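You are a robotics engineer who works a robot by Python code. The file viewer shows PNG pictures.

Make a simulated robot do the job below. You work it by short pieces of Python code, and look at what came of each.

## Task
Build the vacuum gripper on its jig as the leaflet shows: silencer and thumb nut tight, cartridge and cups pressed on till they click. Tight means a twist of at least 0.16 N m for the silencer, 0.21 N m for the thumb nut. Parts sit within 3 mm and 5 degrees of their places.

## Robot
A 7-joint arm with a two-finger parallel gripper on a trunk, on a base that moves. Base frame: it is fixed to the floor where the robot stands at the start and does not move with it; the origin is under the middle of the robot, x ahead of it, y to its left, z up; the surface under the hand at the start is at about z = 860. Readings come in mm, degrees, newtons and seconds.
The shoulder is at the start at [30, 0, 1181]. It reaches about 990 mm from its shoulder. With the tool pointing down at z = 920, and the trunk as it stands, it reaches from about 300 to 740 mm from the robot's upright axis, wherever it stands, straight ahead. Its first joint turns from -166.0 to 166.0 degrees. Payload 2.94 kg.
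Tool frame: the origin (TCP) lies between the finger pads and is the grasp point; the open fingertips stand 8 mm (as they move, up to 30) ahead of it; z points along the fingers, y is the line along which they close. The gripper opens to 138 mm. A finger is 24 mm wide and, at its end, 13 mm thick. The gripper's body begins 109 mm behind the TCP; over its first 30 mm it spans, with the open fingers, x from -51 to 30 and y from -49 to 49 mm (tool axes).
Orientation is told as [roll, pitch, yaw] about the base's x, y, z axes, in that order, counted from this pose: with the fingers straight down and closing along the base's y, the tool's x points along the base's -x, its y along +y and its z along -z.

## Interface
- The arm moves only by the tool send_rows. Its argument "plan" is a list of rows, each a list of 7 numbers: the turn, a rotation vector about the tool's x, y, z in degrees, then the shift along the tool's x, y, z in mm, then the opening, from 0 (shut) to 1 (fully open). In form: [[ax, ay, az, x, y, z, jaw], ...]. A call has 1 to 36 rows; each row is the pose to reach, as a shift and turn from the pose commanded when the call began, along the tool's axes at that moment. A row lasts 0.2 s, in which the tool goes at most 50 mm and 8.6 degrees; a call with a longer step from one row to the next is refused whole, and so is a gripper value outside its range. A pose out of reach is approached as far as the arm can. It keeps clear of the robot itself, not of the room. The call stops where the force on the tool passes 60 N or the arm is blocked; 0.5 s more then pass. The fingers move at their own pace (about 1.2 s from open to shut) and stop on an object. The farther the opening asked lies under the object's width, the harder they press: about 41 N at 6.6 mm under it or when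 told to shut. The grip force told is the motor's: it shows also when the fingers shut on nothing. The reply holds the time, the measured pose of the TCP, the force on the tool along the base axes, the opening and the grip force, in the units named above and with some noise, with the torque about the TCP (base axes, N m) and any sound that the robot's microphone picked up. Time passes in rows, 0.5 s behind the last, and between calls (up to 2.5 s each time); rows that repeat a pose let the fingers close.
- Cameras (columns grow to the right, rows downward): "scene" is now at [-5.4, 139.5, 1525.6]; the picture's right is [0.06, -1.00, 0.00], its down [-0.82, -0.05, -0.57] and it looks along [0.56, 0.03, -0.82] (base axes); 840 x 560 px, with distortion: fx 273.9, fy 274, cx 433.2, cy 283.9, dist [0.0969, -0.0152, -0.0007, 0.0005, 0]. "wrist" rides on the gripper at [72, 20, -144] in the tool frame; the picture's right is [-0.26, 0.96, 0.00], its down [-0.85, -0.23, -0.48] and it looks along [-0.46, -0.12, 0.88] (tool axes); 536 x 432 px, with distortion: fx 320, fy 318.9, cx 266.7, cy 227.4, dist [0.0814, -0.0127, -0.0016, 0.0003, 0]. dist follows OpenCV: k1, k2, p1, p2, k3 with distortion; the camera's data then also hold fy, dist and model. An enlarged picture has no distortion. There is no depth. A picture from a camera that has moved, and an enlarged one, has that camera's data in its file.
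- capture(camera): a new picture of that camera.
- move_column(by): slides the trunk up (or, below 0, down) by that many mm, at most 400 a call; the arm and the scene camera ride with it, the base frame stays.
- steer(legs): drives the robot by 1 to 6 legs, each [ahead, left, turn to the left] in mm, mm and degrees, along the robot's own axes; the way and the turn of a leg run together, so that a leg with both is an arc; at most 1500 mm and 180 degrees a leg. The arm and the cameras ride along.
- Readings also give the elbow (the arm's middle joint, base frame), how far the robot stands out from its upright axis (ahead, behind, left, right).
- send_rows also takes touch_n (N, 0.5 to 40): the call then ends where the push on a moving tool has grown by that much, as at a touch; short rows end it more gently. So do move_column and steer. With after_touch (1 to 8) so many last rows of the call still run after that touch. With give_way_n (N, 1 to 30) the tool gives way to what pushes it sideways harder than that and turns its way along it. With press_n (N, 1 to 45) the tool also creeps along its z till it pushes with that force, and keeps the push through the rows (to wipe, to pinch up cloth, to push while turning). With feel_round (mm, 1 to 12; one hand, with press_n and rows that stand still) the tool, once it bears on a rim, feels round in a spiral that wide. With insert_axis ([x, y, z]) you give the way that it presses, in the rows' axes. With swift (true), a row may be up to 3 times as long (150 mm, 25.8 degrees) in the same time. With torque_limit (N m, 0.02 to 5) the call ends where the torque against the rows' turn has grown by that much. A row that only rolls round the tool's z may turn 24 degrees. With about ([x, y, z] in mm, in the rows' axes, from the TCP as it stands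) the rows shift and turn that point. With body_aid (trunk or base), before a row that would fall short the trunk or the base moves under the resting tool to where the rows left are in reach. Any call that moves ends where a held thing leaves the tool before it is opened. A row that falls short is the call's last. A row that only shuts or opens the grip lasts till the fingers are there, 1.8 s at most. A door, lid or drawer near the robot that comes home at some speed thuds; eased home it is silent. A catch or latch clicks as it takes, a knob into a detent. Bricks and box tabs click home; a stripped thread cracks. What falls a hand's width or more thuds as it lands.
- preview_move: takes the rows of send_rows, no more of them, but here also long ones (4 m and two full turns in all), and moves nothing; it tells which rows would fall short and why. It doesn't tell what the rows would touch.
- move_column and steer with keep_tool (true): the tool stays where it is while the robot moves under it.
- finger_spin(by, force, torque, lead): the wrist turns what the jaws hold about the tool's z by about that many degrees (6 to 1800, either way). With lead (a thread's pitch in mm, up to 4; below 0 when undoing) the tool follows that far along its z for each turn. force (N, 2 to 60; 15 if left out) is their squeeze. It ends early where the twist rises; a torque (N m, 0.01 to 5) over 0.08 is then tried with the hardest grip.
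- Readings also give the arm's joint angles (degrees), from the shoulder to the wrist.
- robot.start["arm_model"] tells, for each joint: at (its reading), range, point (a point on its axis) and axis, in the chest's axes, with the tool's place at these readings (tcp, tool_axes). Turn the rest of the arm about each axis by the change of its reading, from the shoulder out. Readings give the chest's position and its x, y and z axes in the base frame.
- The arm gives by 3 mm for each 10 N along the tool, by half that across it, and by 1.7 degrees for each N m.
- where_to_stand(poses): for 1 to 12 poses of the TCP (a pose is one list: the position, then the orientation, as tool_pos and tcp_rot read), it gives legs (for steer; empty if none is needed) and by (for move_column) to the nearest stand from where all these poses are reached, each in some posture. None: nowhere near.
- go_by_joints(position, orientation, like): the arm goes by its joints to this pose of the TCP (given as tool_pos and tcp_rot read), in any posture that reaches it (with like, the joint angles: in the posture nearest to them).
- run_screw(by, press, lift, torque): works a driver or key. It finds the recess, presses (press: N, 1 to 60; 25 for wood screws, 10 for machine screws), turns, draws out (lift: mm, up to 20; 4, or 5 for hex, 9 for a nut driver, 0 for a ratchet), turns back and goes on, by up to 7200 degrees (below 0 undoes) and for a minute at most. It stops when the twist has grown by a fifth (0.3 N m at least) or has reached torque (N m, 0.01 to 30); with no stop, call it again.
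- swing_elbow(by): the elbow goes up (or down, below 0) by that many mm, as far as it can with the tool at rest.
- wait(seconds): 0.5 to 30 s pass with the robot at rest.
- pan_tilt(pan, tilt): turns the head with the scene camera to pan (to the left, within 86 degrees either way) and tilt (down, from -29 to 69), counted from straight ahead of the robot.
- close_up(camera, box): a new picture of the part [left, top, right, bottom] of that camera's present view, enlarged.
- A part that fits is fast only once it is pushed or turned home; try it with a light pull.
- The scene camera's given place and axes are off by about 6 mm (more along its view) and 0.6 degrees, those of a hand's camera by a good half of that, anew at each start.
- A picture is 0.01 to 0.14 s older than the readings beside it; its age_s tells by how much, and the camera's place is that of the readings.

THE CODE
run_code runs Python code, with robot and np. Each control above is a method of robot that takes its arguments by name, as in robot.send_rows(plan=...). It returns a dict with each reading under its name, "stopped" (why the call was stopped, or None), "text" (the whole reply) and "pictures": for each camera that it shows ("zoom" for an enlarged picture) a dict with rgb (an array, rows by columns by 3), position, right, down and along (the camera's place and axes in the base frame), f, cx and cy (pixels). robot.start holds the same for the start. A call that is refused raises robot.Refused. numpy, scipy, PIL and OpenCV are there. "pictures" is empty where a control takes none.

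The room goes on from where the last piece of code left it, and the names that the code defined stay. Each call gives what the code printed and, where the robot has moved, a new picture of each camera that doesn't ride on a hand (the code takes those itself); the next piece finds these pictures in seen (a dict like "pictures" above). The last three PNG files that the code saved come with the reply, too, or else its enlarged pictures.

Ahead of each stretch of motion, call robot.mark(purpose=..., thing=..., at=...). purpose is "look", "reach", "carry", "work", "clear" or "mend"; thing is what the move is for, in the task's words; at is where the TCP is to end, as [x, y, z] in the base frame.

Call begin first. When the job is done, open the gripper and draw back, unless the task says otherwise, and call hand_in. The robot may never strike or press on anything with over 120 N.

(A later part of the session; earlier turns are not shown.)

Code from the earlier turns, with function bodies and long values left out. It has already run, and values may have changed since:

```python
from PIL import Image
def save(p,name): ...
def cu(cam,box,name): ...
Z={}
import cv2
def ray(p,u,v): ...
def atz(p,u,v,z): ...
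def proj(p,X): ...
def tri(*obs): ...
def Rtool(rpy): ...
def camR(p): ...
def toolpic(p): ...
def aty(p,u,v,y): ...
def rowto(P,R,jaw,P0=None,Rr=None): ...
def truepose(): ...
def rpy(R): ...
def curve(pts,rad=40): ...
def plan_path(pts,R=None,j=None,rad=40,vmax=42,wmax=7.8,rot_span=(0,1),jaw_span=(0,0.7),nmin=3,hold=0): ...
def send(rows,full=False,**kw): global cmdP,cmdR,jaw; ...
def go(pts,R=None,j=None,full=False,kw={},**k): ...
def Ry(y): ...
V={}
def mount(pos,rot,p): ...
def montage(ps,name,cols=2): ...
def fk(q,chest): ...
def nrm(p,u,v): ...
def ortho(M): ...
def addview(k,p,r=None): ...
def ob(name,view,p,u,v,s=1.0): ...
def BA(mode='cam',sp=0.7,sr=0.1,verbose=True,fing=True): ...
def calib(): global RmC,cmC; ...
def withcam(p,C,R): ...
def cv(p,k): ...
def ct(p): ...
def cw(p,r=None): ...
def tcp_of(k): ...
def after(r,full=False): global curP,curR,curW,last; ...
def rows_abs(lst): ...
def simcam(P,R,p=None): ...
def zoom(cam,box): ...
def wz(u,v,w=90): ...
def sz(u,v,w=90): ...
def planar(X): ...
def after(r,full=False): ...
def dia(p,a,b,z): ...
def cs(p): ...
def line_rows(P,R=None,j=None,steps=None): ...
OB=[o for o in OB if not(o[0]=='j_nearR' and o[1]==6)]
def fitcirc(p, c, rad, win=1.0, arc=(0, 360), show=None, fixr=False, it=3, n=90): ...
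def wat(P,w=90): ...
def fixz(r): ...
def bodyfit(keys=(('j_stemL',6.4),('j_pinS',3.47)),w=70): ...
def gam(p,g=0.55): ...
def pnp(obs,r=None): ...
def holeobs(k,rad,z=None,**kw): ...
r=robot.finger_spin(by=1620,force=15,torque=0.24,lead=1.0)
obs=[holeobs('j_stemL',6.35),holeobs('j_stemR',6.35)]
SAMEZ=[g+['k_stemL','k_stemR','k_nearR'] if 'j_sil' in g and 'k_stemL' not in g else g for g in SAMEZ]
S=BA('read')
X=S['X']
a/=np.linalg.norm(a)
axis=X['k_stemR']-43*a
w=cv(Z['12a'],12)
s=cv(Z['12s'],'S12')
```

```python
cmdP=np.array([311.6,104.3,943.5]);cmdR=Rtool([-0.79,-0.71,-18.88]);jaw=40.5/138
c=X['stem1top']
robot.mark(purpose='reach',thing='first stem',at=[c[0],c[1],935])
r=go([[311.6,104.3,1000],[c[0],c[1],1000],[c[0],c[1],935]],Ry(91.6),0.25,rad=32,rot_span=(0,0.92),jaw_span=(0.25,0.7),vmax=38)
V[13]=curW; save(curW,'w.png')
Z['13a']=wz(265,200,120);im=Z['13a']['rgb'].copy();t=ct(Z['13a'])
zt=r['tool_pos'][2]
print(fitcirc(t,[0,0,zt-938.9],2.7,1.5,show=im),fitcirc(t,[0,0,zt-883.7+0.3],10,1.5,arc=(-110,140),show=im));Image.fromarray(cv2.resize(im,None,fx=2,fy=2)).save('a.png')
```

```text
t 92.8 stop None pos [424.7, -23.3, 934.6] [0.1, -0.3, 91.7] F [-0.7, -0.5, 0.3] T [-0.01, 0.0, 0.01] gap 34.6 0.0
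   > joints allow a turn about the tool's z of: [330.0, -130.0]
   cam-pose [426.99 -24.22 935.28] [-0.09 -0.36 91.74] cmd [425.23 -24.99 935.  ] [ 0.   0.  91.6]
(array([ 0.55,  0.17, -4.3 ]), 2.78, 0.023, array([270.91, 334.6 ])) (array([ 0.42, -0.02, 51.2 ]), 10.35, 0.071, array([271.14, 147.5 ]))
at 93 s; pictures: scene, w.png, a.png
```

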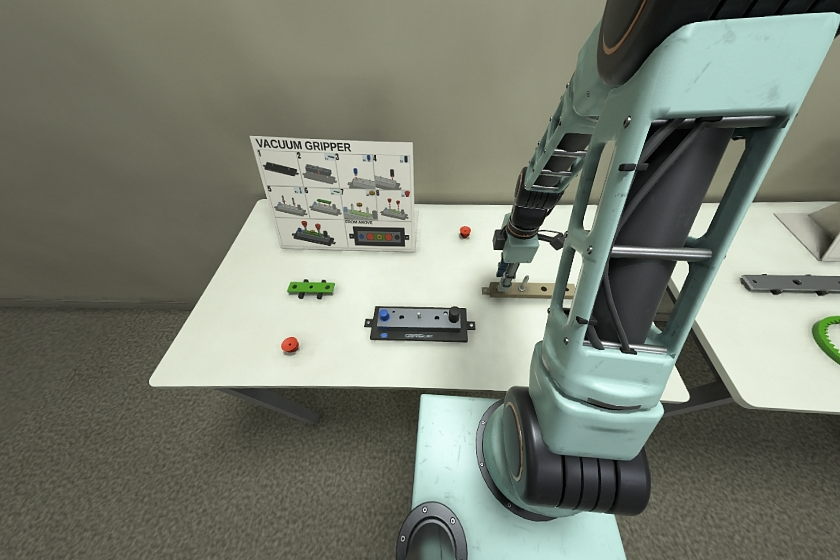

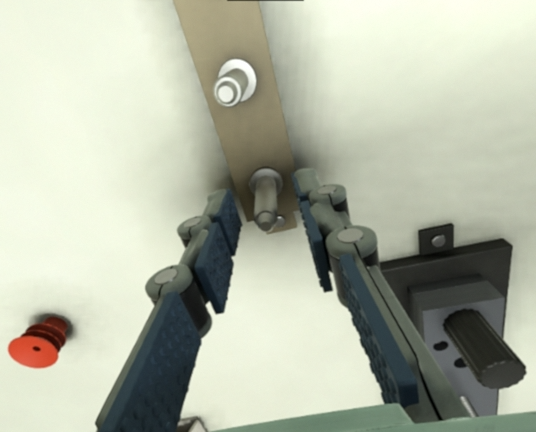

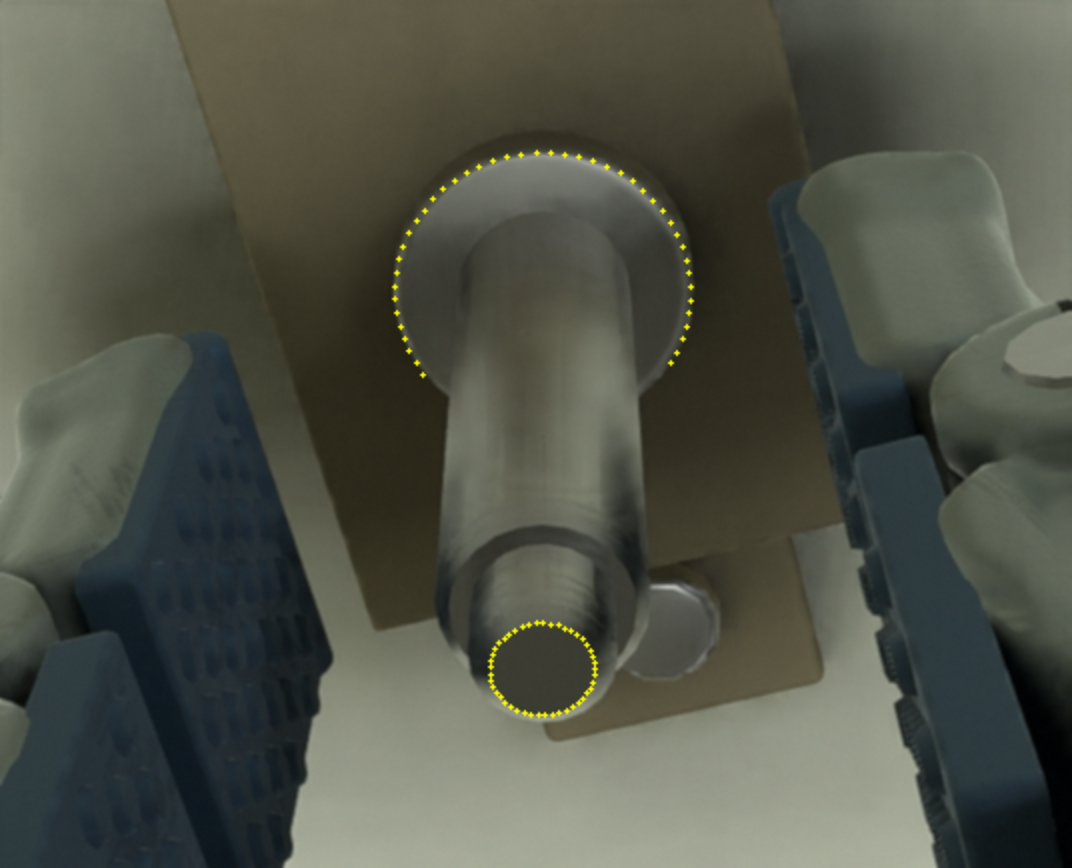

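```python
addview(13,V[13],last);ob('stem1top',13,Z['13a'],270.91,334.6,1.5)
Z['13b']=wz(45,340,90);Z['13c']=wz(475,250,120);Z['13d']=wz(232,85,80)
cmdR=Rtool([-0.05,-0.28,91.62])
p=cmdP+[0,-0.4,0]
r=send([line_rows(p,Ry(91.6),j=0.17),line_rows(p,Ry(91.6),j=0.0),line_rows(p,Ry(91.6),j=0.0)])
h=X['k_stemL']
robot.mark(purpose='carry',thing='first stem',at=[h[0],h[1],955])
r=go([cmdP+[0,0,78],[h[0],h[1]-0.4,1013],[h[0],h[1]-0.4,981]],Ry(91.6),0.0,rad=40,vmax=38)
V[14]=curW; addview(14,curW,r); save(curW,'w.png')
Z['14a']=wz(265,190,120);save(Z['14a'],'a.png')
montage([Z[k] for k in('13b','13c','13d')],'b.png')
```

```text
t 93.9 stop None pos [425.9, -25.8, 934.7] [0.1, 0.2, 91.7] F [0.3, 0.4, 0.1] T [-0.02, -0.01, -0.01] gap 12.0 40.7
   > mean force: [0.05, 0.06, -0.14]
   > joints allow a turn about the tool's z of: [320.0, -130.0]
   cam-pose [426.95 -25.75 935.02] [-0.07  0.17 91.69] cmd [425.23 -25.39 935.  ] [ 0.   0.  91.6]
t 97.1 stop None pos [307.2, 236.0, 981.2] [0.1, 0.2, 91.7] F [-0.2, 0.0, -1.0] T [0.03, 0.01, -0.02] gap 12.0 40.8
   > joints allow a turn about the tool's z of: [280.0, -180.0]
   cam-pose [308.52 234.91 981.88] [-0.04  0.19 91.75] cmd [307.6  235.73 981.  ] [ 0.   0.  91.6]
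at 97 s; pictures: scene, w.png, a.png, b.png
```

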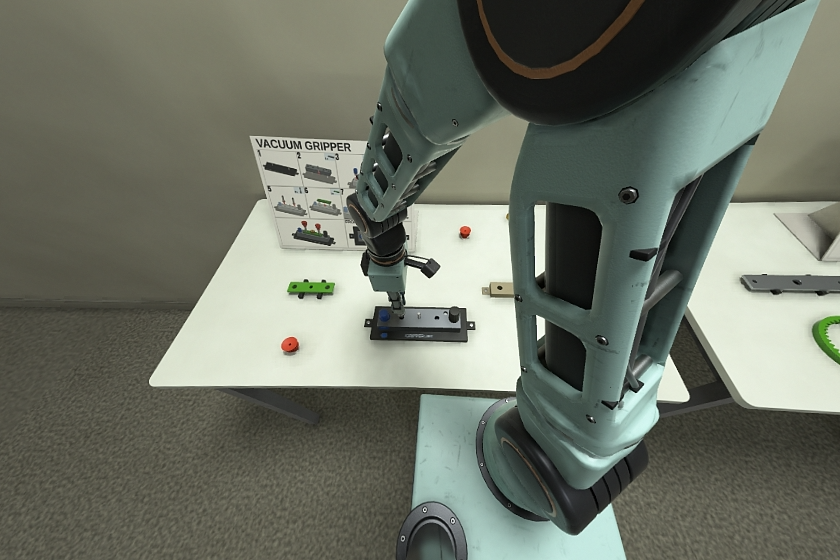

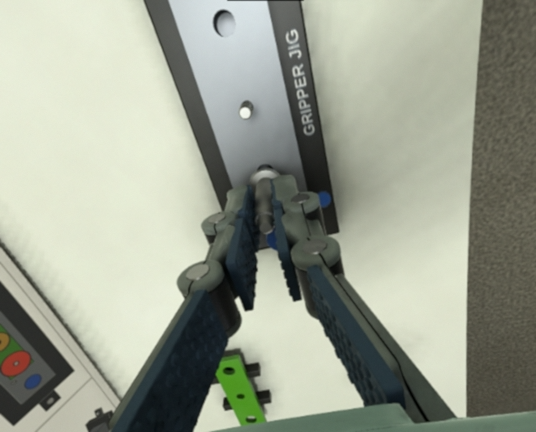

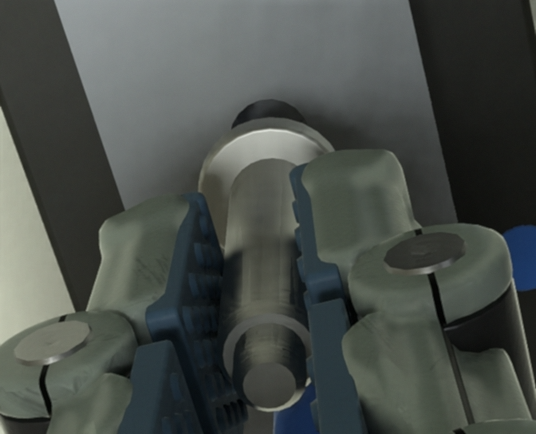

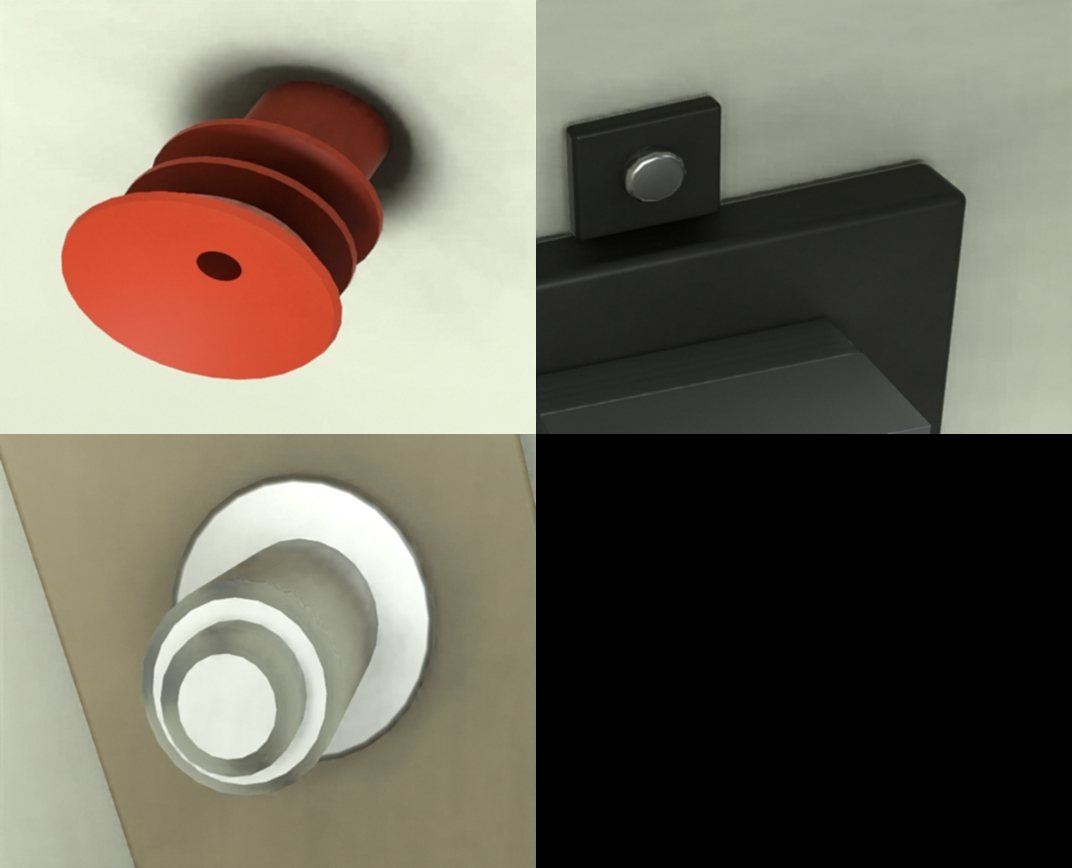

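```python
ob('cupRh',13,Z['13b'],219,266,2);ob('jigBoltR',13,Z['13c'],657-536,178,2);ob('jigNR',13,Z['13c'],964-536,198,3);ob('stem2top',13,Z['13d'],227,706-434,2)
Z['14b']=wat(X['j_stud'],70);Z['14c']=wz(240,390,100);Z['14d']=wz(265,180,60)
o1=holeobs('k_stemR',6.35);ob('k_stemR',14,*o1[1:],2)
im=Z['14d']['rgb'].copy()
f=fitcirc(cw(Z['14d']),X['k_stemL'],6.36,1.0,arc=(195,310),show=im,fixr=True);print(f,f[0]-X['k_stemL']);ob('k_stemL',14,Z['14d'],*f[3],3)
im2=Z['14b']['rgb'].copy();f=fitcirc(cw(Z['14b']),X['j_stud'],2.8,1.0,show=im2);print(f);ob('k_stud',14,Z['14b'],*f[3],2);ob('k_stud',12,Z['12e'],336,251,3)
im3=Z['14a']['rgb'].copy();t=ct(Z['14a'])
f1=fitcirc(t,[0,0,-4.1],2.78,0.8,show=im3);f2=fitcirc(ct(Z['14d']),[0,0,51.4],10.35,0.7,arc=(-60,70),show=im,fixr=True);print(f1,f2)
montage([im,im2,im3,Z['14c']],'a.png')
```

```text
k_stemR [0.32 0.9  0.  ] 6.41 0.027
(array([307.38, 236.29, 899.69]), 6.36, 0.122, array([275.01, 133.23])) [-0.22  0.16  0.  ]
(array([309.46, 192.44, 922.79]), 3.03, 0.015, array([272.71, 220.75]))
(array([-0.19, -0.24, -4.1 ]), 2.81, 0.017, array([268.97, 384.98])) (array([-0.83, -0.1 , 51.4 ]), 10.35, 0.044, array([277.89, 273.7 ]))
at 97 s; pictures: a.png
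```

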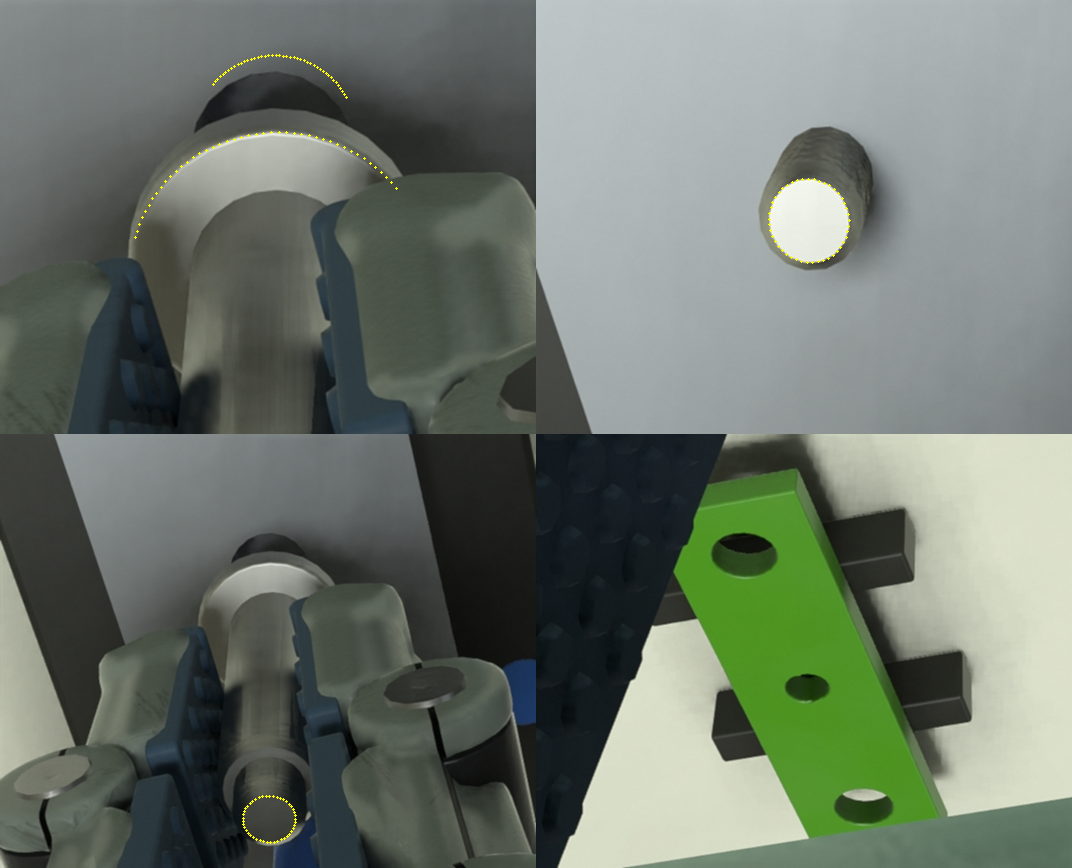

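```python
OB=[o for o in OB if not(o[0]=='k_stemL' and o[1]==14)]
f=fitcirc(cw(Z['14d']),X['k_stemL']+[0,1.6,0],6.36,1.0,arc=(200,310),fixr=True);print(f,f[0]-X['k_stemL']);ob('k_stemL',14,Z['14d'],*f[3],3)
ob('gR',14,Z['14c'],744-536,555-434,1.5);ob('gM',14,Z['14c'],807-536,687.5-434,1.5);ob('gL',14,Z['14c'],863.5-536,806.5-434,1.5);ob('gNR',14,Z['14c'],796-536,492-434,2)
S=BA('read',verbose=False);calib();X=S['X'];P,R=tcp_of(14)
print(X['k_stemL'],X['k_stemR'],X['k_stud'],P,rpy(R))
tip=f2[0]+(f2[0]-f1[0])*(14/55.5)
d=X['k_stemL']-(P+R@tip);print('shift',d,f[2])
assert f[2]<0.06 and np.linalg.norm(d[:2])<2.5
tx,ty=cmdP[:2]+d[:2]
rows=[line_rows([tx,ty,z]) for z in [977,973,970,968,966,964,962,960,958.5,957,956,955,954,953,952,951]]
r=send(rows,touch_n=5);fixz(r)
V[15]=curW; save(curW,'w.png');Z['15a']=wz(265,190,120);save(Z['15a'],'a.png');save(sz(402,312,60),'c.png')
```

```text
(array([307.95, 237.52, 899.69]), 6.36, 0.018, array([271.63, 149.35])) [0.35 1.4  0.  ]
read cost 36.7544244643891 scene [-0.58 -0.23  0.24  5.52 -1.1  -5.6 ] wrist [ 0.1  -0.13 -0.35 -1.54 -0.73  5.6 ] sd [0.07 0.07 0.07 0.38 0.28 1.15]
[307.7  236.62 899.72] [310.54 146.64 899.73] [309.19 191.71 922.72] [306.96 235.39 981.05] [ 0.1   0.18 91.7 ]
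shift [  0.81   0.44 -15.92] 0.018
t 100.5 stop stopped in row 15: the force on the tool changed by as much as was asked; the commanded pose now lies on the row's line, as far along as the tool got pos [308.8, 235.2, 954.6] [0.0, 0.2, 91.7] F [-0.4, -0.5, 0.3] T [-0.02, -0.01, 0.02] gap 12.0 41.0
   > joints allow a turn about the tool's z of: [280.0, -180.0]
   > stopped in row 15: the force on the tool changed by as much as was asked; the commanded pose now lies on the row's line, as far along as the tool got
   cam-pose [310.31 235.16 955.35] [-0.15  0.08 91.65] cmd [308.41 236.17 951.  ] [ 0.   0.  91.6]
at 101 s; pictures: scene, w.png, a.png, c.png
```

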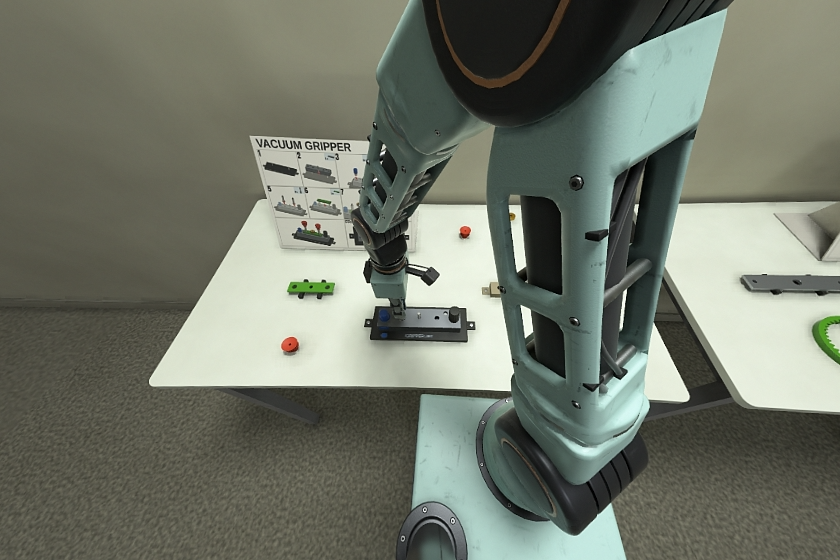

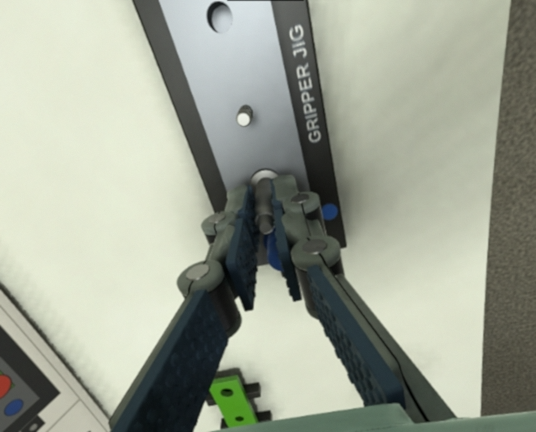

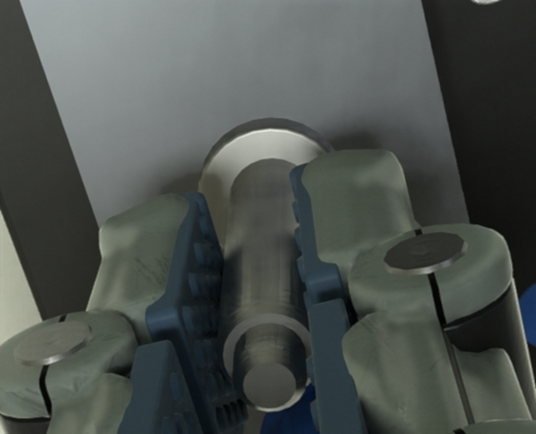

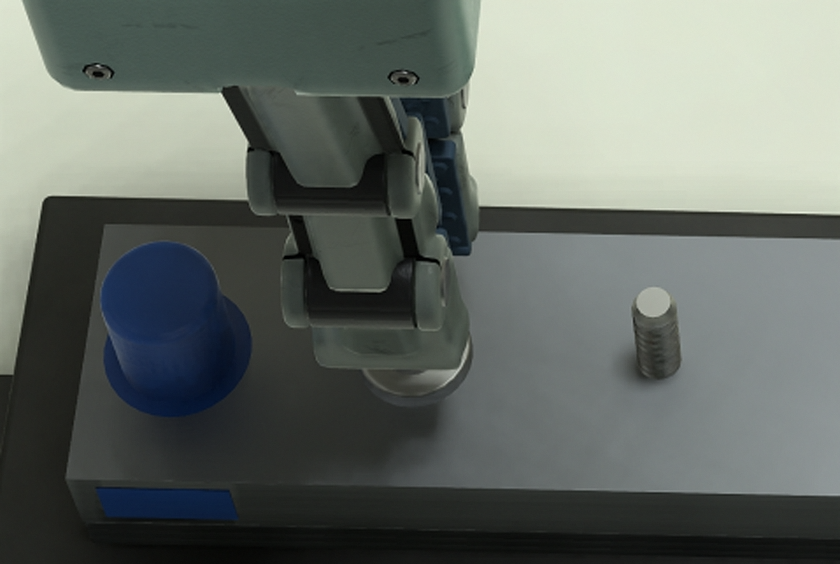

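```python
robot.mark(purpose='clear',thing='first stem',at=[308,236,1000])
r=send([line_rows(cmdP,j=0.25)])
cmdP+=[-0.4,-0.2,0]
c=X['stem2top']
robot.mark(purpose='reach',thing='second stem',at=[c[0],c[1],935])
r=go([[cmdP[0],cmdP[1],1018],[c[0],c[1],1000],[c[0],c[1],935]],Ry(91.6),0.25,rad=30,vmax=38,hold=1)
V[16]=curW; save(curW,'w.png')
Z['16a']=wz(265,200,120);im=Z['16a']['rgb'].copy();t=ct(Z['16a'])
zt=935
f1=fitcirc(t,[0,0,zt-938.9],2.7,1.5,show=im);f2=fitcirc(t,[0,0,zt-883.7+0.3],10,1.5,arc=(-110,140),show=im);print(f1,f2);Image.fromarray(im).save('a.png')
Z['16s']=sz(420,315,100);save(Z['16s'],'c.png')
```

```text
t 101.3 stop None pos [308.7, 235.2, 954.6] [0.0, 0.2, 91.7] F [-0.2, 0.1, -0.1] T [-0.02, -0.01, 0.02] gap 34.5 0.1
   > mean force: [0.45, -0.35, 0.41]
   > joints allow a turn about the tool's z of: [280.0, -180.0]
   cam-pose [310.29 235.14 955.34] [-0.14  0.09 91.65] cmd [308.41 236.17 954.6 ] [ 0.   0.  91.6]
t 104.9 stop None pos [427.5, -83.8, 935.6] [0.1, 0.2, 91.7] F [0.3, -0.1, -0.4] T [-0.02, 0.01, -0.01] gap 34.5 0.0
   > joints allow a turn about the tool's z of: [330.0, -120.0]
   cam-pose [428.99 -84.87 935.  ] [-0.05  0.17 91.7 ] cmd [426.79 -84.99 935.  ] [ 0.   0.  91.6]
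(array([ 0.51,  0.11, -3.9 ]), 2.8, 0.022, array([270.68, 333.83])) (array([ 0.09, -0.12, 51.6 ]), 10.4, 0.088, array([271.3 , 149.45]))
at 105 s; pictures: scene, w.png, a.png, c.png
```

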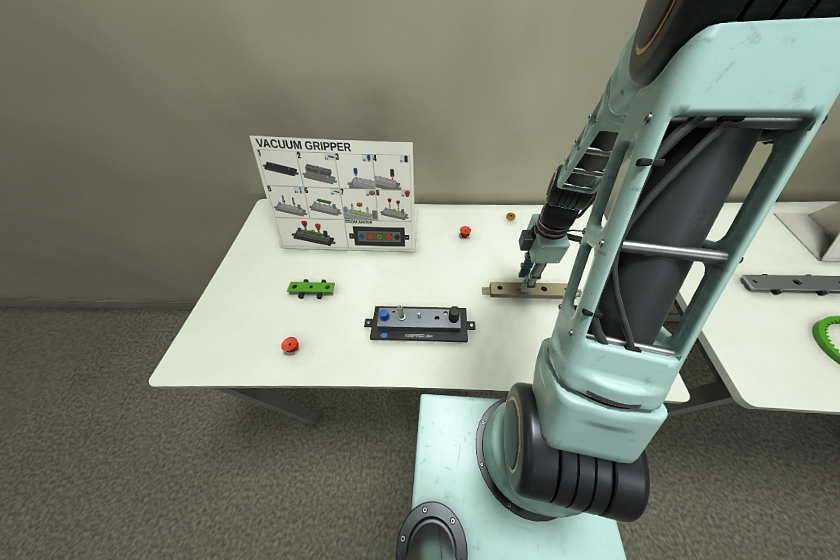

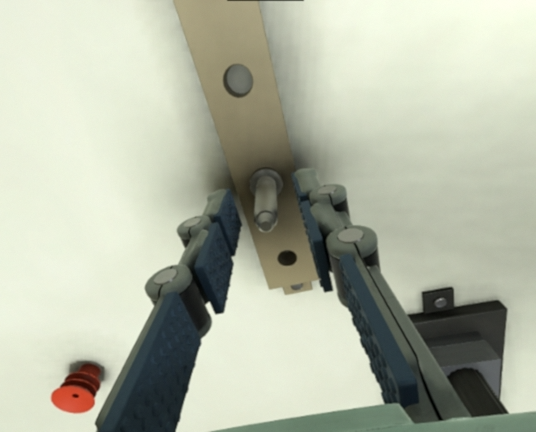

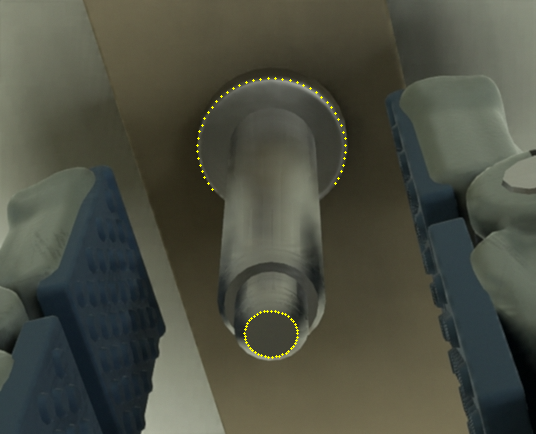

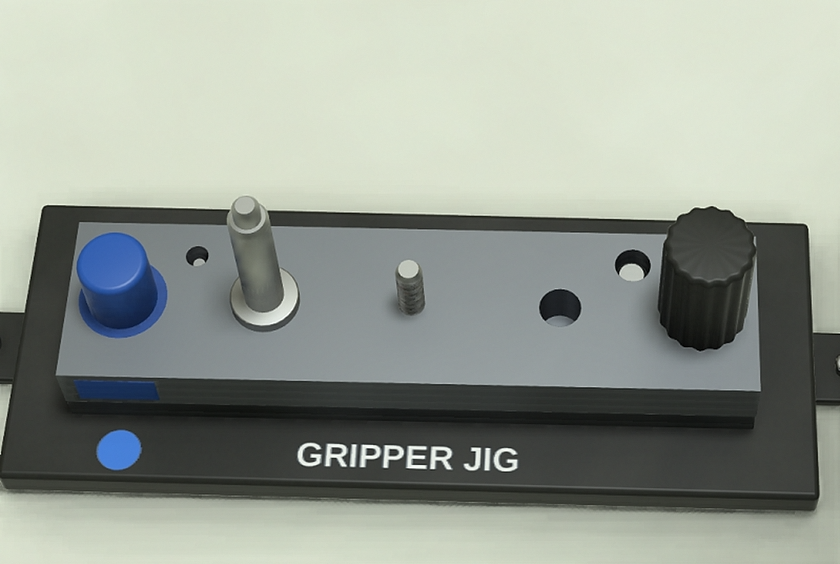

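```python
addview('S16',Z['16s']);ob('k_stemR','S16',Z['16s'],560,307.5);ob('k_stud','S16',Z['16s'],408,268.5);ob('k_pinB','S16',Z['16s'],632.5,265.5);ob('sLtop','S16',Z['16s'],245,206)
SAMEZ=[g+['k_pinB'] if 'j_sil' in g and 'k_pinB' not in g else g for g in SAMEZ]
r=send([line_rows(cmdP,j=0.0)]*2)
h=X['k_stemR']
robot.mark(purpose='carry',thing='second stem',at=[h[0],h[1],955])
r=go([cmdP+[0,0,85],[h[0],h[1],1028],[h[0],h[1],981]],Ry(91.6),0.0,rad=35,vmax=38,hold=1)
V[17]=curW; addview(17,curW,r); save(curW,'w.png')
Z['17a']=wz(265,190,120);Z['17d']=wz(265,180,60);Z['17b']=wat(X['j_pinB'],70);Z['17c']=wat([307.7,236.6,959],70)
im=Z['17d']['rgb'].copy();im2=Z['17b']['rgb'].copy();im3=Z['17a']['rgb'].copy()
fh=fitcirc(cw(Z['17d']),X['k_stemR'],6.36,2.0,arc=(215,300),show=im,fixr=True);print(fh,fh[0]-X['k_stemR'])
fp=fitcirc(cw(Z['17b']),X['j_pinB'],5.5,2.0,show=im2);print(fp,fp[0]-X['j_pinB'])
f1=fitcirc(ct(Z['17a']),[0,0,-3.9],2.78,0.8,show=im3);f2=fitcirc(ct(Z['17d']),[0,0,51.6],10.35,0.7,arc=(-60,70),show=im,fixr=True);print(f1,f2)
montage([im,im2,im3,Z['17c']],'a.png')
```

```text
t 106.0 stop None pos [427.2, -84.6, 935.4] [0.1, 0.2, 91.7] F [0.1, 0.5, -0.9] T [-0.02, -0.01, -0.06] gap 12.0 40.9
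   > mean force: [0.19, -0.18, -0.12]
   > joints allow a turn about the tool's z of: [330.0, -120.0]
   cam-pose [428.57 -85.48 936.16] [-0.09  0.14 91.71] cmd [426.79 -84.99 935.  ] [ 0.   0.  91.6]
t 109.3 stop None pos [309.4, 146.9, 980.4] [0.0, 0.2, 91.5] F [1.0, -0.3, -0.5] T [0.0, -0.01, -0.05] gap 12.0 41.0
   > joints allow a turn about the tool's z of: [300.0, -170.0]
   cam-pose [311.2  146.82 981.71] [-0.05  0.16 91.6 ] cmd [310.54 146.64 981.  ] [ 0.   0.  91.6]
(array([310.58, 146.38, 899.73]), 6.36, 0.03, array([262.52, 130.76])) [ 0.04 -0.26  0.  ]
(array([326.41, 125.66, 899.73]), 4.7, 0.255, array([268.83, 217.85])) [-0.01  0.19  0.  ]
(array([ 0.56, -0.1 , -3.9 ]), 2.79, 0.02, array([268.61, 378.33])) (array([-0.14, -0.08, 51.6 ]), 10.35, 0.05, array([276.12, 264.93]))
at 109 s; pictures: scene, w.png, a.png
```

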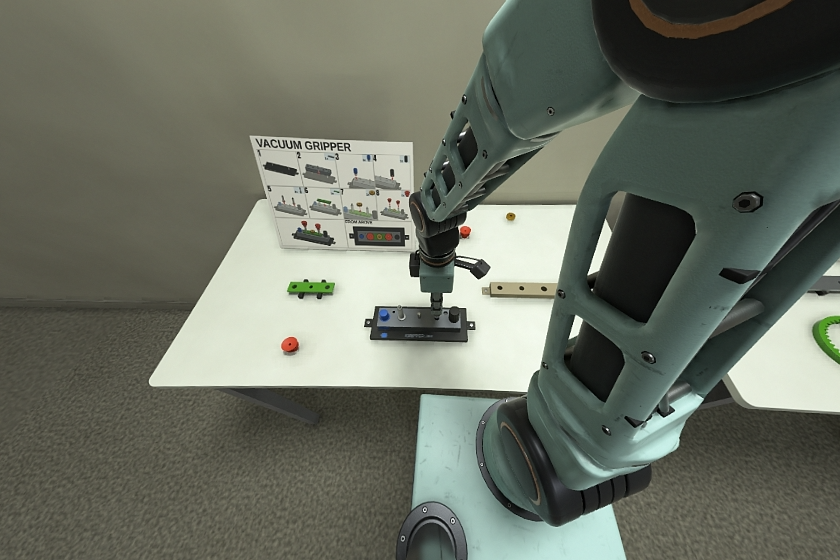

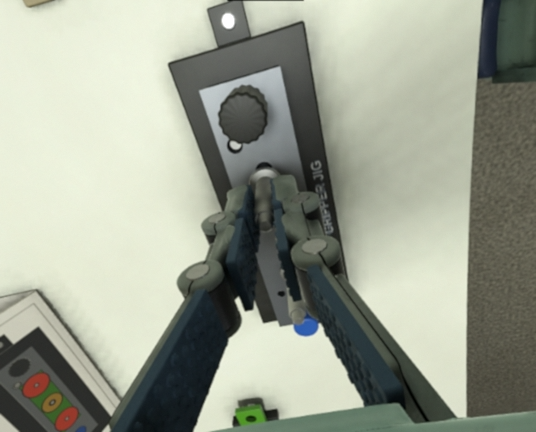

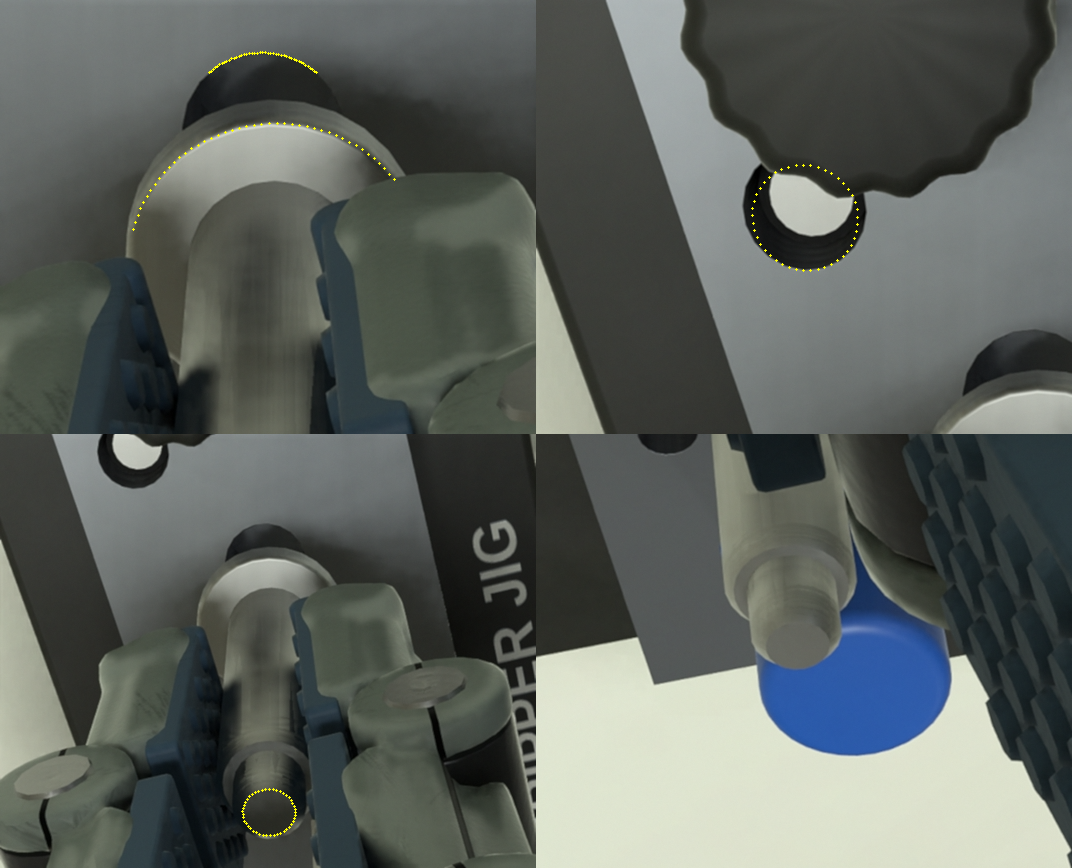

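```python
ob('k_stemR',17,Z['17d'],*fh[3],3);ob('sLtop',17,Z['17c'],798-536,648-434,3)
Z['17e']=wz(240,60,170)
tip=f2[0]+(f2[0]-f1[0])*(14/55.5)
d=fh[0]+[0.05,0.2,0]-(np.array(last['tool_pos'])+Rtool(last['tcp_rot'])@tip);print('shift',d)
tx,ty=cmdP[:2]+d[:2]*[0.8,1]
rows=[line_rows([tx,ty,z]) for z in [977,973,970,968,966,964,962,960,958.5,957,956,955,954,953,952,951]]
r=send(rows,touch_n=5);fixz(r)
V[18]=curW;addview(18,curW,r); save(curW,'w.png');Z['18a']=wz(265,190,120);Z['18c']=wat([307.7,236.6,959],70);Z['18e']=wz(240,60,170)
montage([Z[k] for k in('18a','18c','18e','17e')],'a.png');save(sz(435,312,60),'c.png')
```

```text
shift [  1.17  -0.41 -15.07]
t 112.8 stop stopped in row 15: the force on the tool changed by as much as was asked; the commanded pose now lies on the row's line, as far along as the tool got pos [311.6, 147.3, 956.2] [-0.1, 0.2, 91.6] F [-0.4, 0.6, 0.1] T [0.03, -0.03, 0.03] gap 12.0 41.1
   > joints allow a turn about the tool's z of: [300.0, -170.0]
   > stopped in row 15: the force on the tool changed by as much as was asked; the commanded pose now lies on the row's line, as far along as the tool got
   cam-pose [311.27 145.73 955.15] [-0.03  0.21 91.67] cmd [311.47 146.24 951.  ] [ 0.   0.  91.6]
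at 113 s; pictures: scene, w.png, a.png, c.png
```

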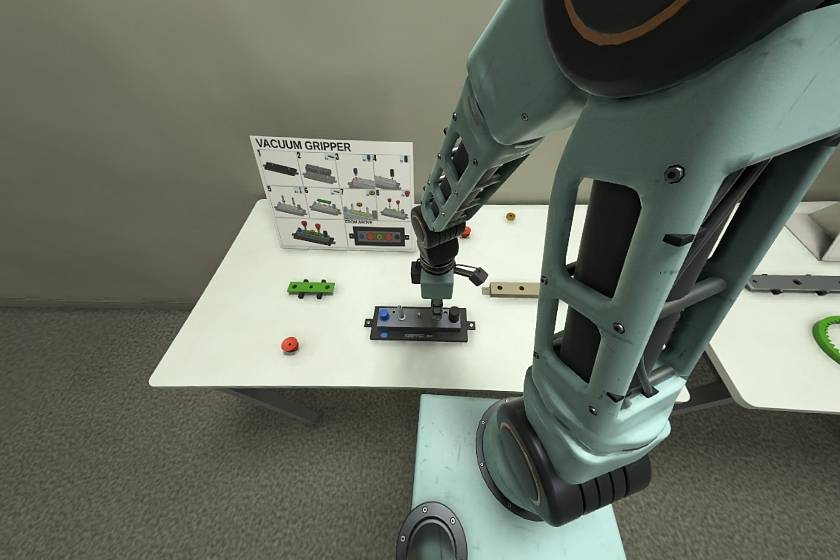

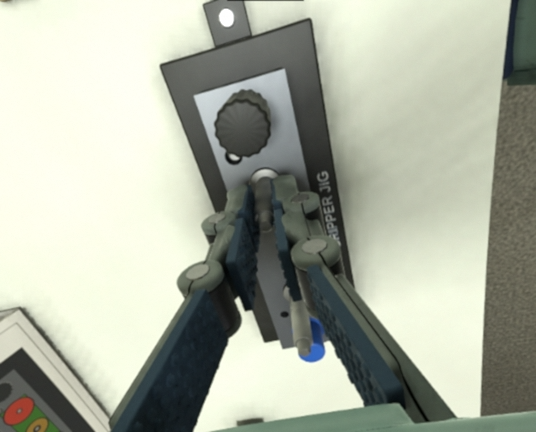

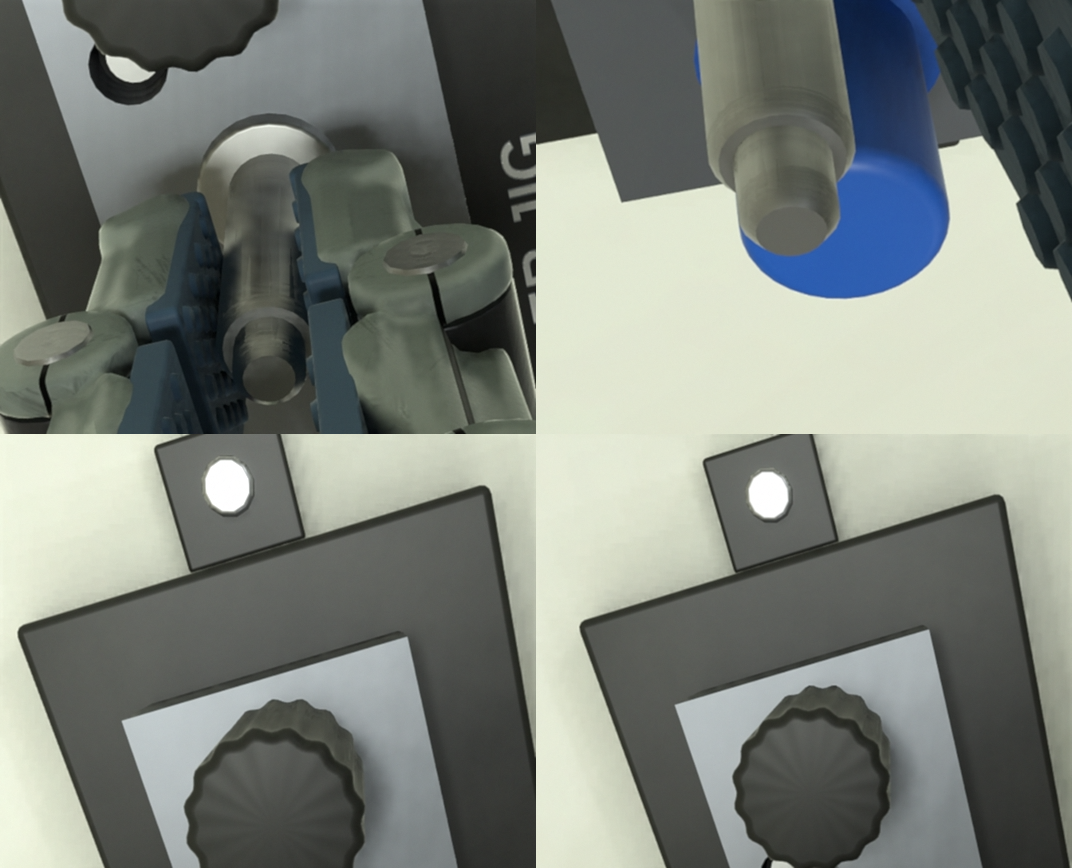

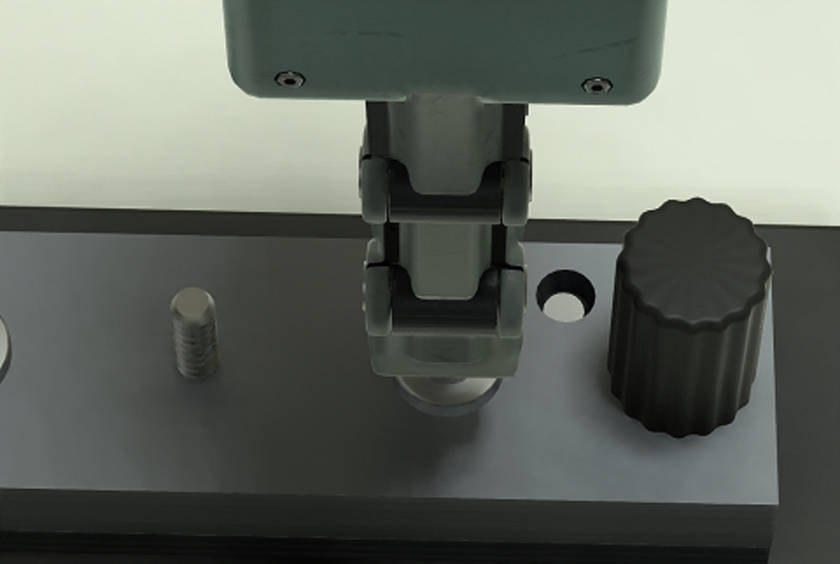

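```python
cmdP[2]=954.8
ob('sLtop',18,Z['18c'],792-536,231,3);ob('jigBoltR',18,Z['18e'],227.5,486.5-434,1.5);ob('k_nearR',18,Z['18e'],408,637-434,1.5);ob('k_farR',18,Z['18e'],121.5,720.5-434,1.5)
ob('jigBoltR',17,Z['17e'],769-536,495.5-434,1.5);ob('k_nearR',17,Z['17e'],929.5-536,629.5-434,1.5);ob('k_farR',17,Z['17e'],675-536,704.5-434,1.5)
ob('k_farL',18,Z['18c'],622-536,202,3);ob('k_farL',17,Z['17c'],653.5-536,684-434,3);ob('k_farL','S16',Z['16s'],79,222.5,1.5)
SAMEZ=[g+['k_farR','k_farL'] if 'j_sil' in g and 'k_farR' not in g else g for g in SAMEZ]
S=BA('read',verbose=False);calib();X=S['X'];P,R=tcp_of(18);print(P,rpy(R),'stem R top',P+R@f1[0],'sL',X['sLtop'])
for k in X:
    if k[0]=='g':print(k,X[k])
g=cv(Z['14c'],14)
def zon(p,u,v,Q):
    o,d=ray(p,u,v);t=((Q-o)[:2]@d[:2])/(d[:2]@d[:2]);return o+d*t
print('bottom',zon(g,797-536,468-434,X['gNR']),zon(cv(Z['3d'],3),871-536,666-434,X['gNR']),zon(cv(Z['green'],'S'),685,353,X['gNR']))
for u,v in[(903,533),(914,579),(961,678),(971,719)]:print(atz(g,u-536,v-434,871.8))
gs=cv(Z['green'],'S')
for u,v in[(269,398),(310,399),(491,403),(535,404),(344,181),(385,181),(556,185),(598,185)]:print(atz(gs,u,v,871.8))
```

```text
read cost 39.63115226180655 scene [-0.58 -0.22  0.26  5.39 -1.28 -5.53] wrist [ 0.11 -0.13 -0.34 -1.52 -0.69  5.59] sd [0.07 0.07 0.07 0.37 0.27 1.15]
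[310.87 146.55 955.72] [-0.09  0.22 91.61] stem R top [310.99 146.01 959.62] sL [307.96 236.27 959.08]
gFL [415.07 566.44 877.85]
gFR [418.45 444.39 877.85]
gL [399.86 550.12 877.85]
gM [401.08 504.97 877.85]
gNL [383.6  565.35 877.85]
gNR [386.56 443.63 877.87]
gR [402.34 459.96 877.85]
bottom [386.77 443.56 872.25] [386.9  443.6  872.23] [386.67 443.49 872.64]
[370.43 468.26 871.8 ]
[371.64 483.04 871.8 ]
[369.28 518.   871.8 ]
[370.36 532.88 871.8 ]
[370.44 533.82 871.8 ]
[370.68 524.57 871.8 ]
[371.85 483.79 871.8 ]
[372.13 473.89 871.8 ]
[429.42 535.66 871.8 ]
[429.94 526.1  871.8 ]
[430.97 485.9  871.8 ]
[431.49 476.12 871.8 ]
at 113 s; pictures: none, as the robot has not moved
```

```python
robot.mark(purpose='clear',thing='second stem',at=[311,146,1000])
r=send([line_rows(cmdP,j=0.25)])
cmdP+=[-0.5,0.1,0.5]
c=X['gM']
robot.mark(purpose='reach',thing='green clamp plate',at=[c[0],c[1],899.7])
r=go([[cmdP[0],cmdP[1],1016],[c[0],c[1],990],[c[0],c[1],899.7]],Ry(91.55),0.38,rad=30,vmax=38,hold=1)
V[19]=curW;addview(19,curW,r); save(curW,'w.png')
ims=[];obs=[]
for k,rad in(('gR',6.8),('gM',4.7),('gL',6.8)):
    z=wat(X[k],70);im=z['rgb'].copy();obs.append(holeobs(k,rad,z,show=im));ims.append(im)
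P,R=pnp(obs);print([R.T@(X[k]-P) for k in('gR','gM','gL')])
montage(ims+[wz(265,195,150)],'a.png')
Z['19s']=sz(420,312,80);save(Z['19s'],'c.png')
```

```text
t 113.7 stop None pos [311.0, 145.2, 955.8] [-0.1, 0.2, 91.6] F [0.0, -0.6, 0.7] T [0.03, -0.02, -0.01] gap 34.4 0.1
   > mean force: [-0.18, -0.04, 0.16]
   > joints allow a turn about the tool's z of: [300.0, -170.0]
   cam-pose [312.11 145.93 956.03] [-0.02  0.14 91.78] cmd [311.47 146.24 954.8 ] [ 0.   0.  91.6]
t 117.3 stop None pos [399.5, 504.9, 899.4] [0.0, 0.0, 91.6] F [0.3, 0.1, -0.4] T [0.01, 0.03, -0.02] gap 51.5 0.1
   > joints allow a turn about the tool's z of: [240.0, -160.0]
   cam-pose [401.97 504.59 898.79] [-0.01  0.01 91.55] cmd [401.08 504.97 899.7 ] [ 0.    0.   91.55]
    gR [-0.14 -1.09  0.  ] 6.96 0.118
    gM [-0.27 -1.    0.  ] 4.87 0.05
    gL [-0.28 -1.14  0.  ] 6.89 0.046
pnp [399.73 505.96 899.42] [-0.01 -0.01 91.54] cost 1.14
[array([46.06, -1.38, 21.56]), array([ 1.02, -1.33, 21.58]), array([-44.14,  -1.32,  21.59])]
at 117 s; pictures: scene, w.png, a.png, c.png
```

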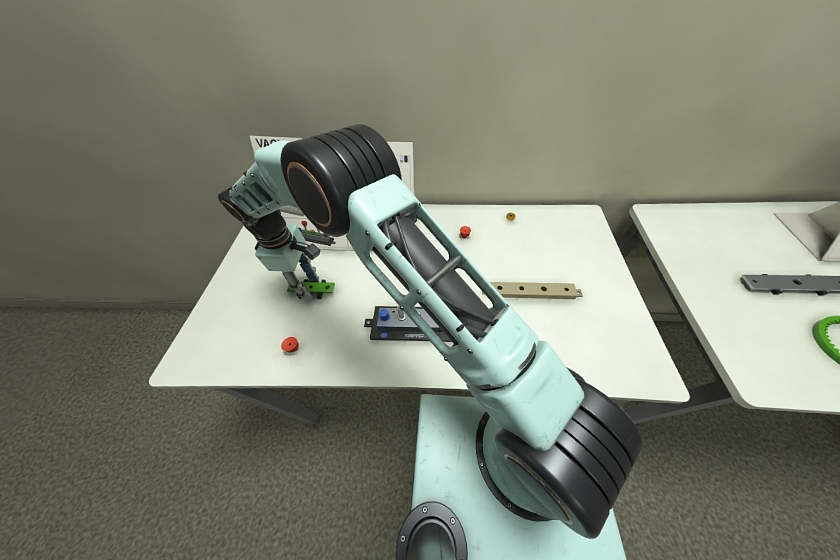

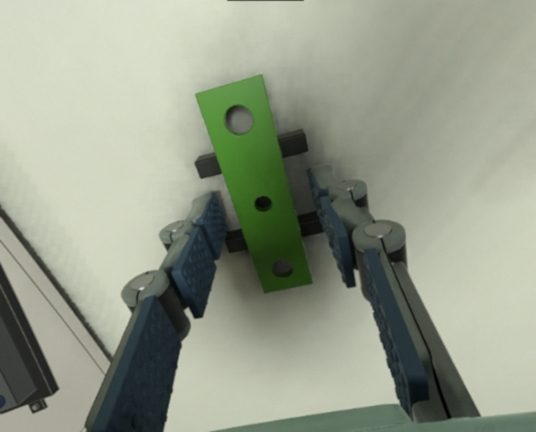

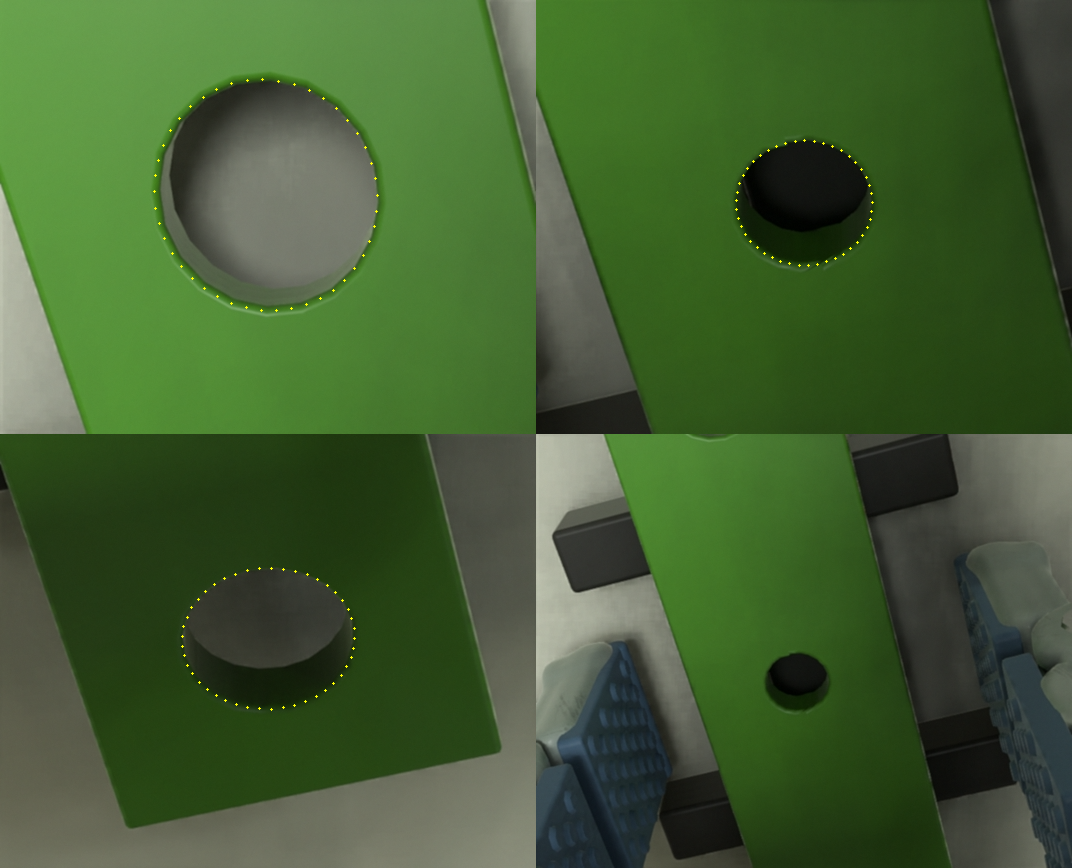

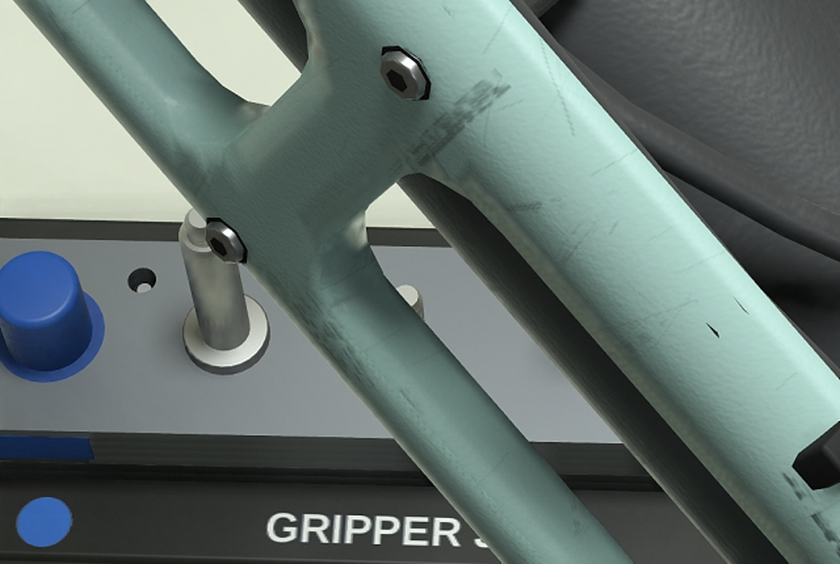

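```python
p=cmdP+[1.3,-0.9,0]
r=send([line_rows(p,j=0.3),line_rows(p,j=0.0),line_rows(p,j=0.0)])
robot.mark(purpose='carry',thing='green clamp plate',at=[309.3,191.5,931])
r=go([cmdP+[0,0,108],[309.3,191.5,1012],[309.3,191.5,995]],Ry(91.8),0.0,rad=45,vmax=36,hold=1)
V[20]=curW;addview(20,curW,r); save(curW,'w.png')
ims=[];HP=[]
for x,rad in((45,7),(0,4.9),(-45,7)):
    z=wz(*proj(ct(curW),[x,0,21.6]),80);Z['20_%d'%x]=z;im=z['rgb'].copy();f=fitcirc(ct(z),[x,0,21.6],rad,1.0,show=im);print(f);HP.append(f[0]);ims.append(im)
Z['20e']=wz(230,50,130)
montage(ims+[Z['20e']],'a.png')
Z['20s']=sz(420,308,90);save(Z['20s'],'c.png')
```

```text
t 118.6 stop None pos [400.4, 503.9, 898.8] [-0.1, 0.0, 91.6] F [0.5, -0.2, 0.4] T [-0.02, -0.01, -0.02] gap 31.7 41.2
   > mean force: [0.11, -0.19, 0.29]
   > joints allow a turn about the tool's z of: [240.0, -160.0]
   cam-pose [402.64 504.07 899.83] [-0.16  0.02 91.56] cmd [402.38 504.07 899.7 ] [ 0.    0.   91.55]
t 122.3 stop None pos [310.2, 191.2, 994.7] [0.1, 0.2, 91.9] F [-0.1, 0.7, -1.5] T [0.01, 0.02, 0.02] gap 31.7 40.8
   > joints allow a turn about the tool's z of: [240.0, -180.0]
   cam-pose [312.29 191.8  996.98] [ 0.05  0.09 91.89] cmd [309.3 191.5 995. ] [ 0.   0.  91.8]
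(array([44.93, -0.34, 21.6 ]), 7.01, 0.06, array([264.1 , 216.84]))
(array([ 0.12, -0.14, 21.6 ]), 4.8, 0.024, array([266.01, 215.67]))
(array([-44.96,  -0.17,  21.6 ]), 6.8, 0.034, array([265.88, 217.66]))
at 122 s; pictures: scene, w.png, a.png, c.png
```

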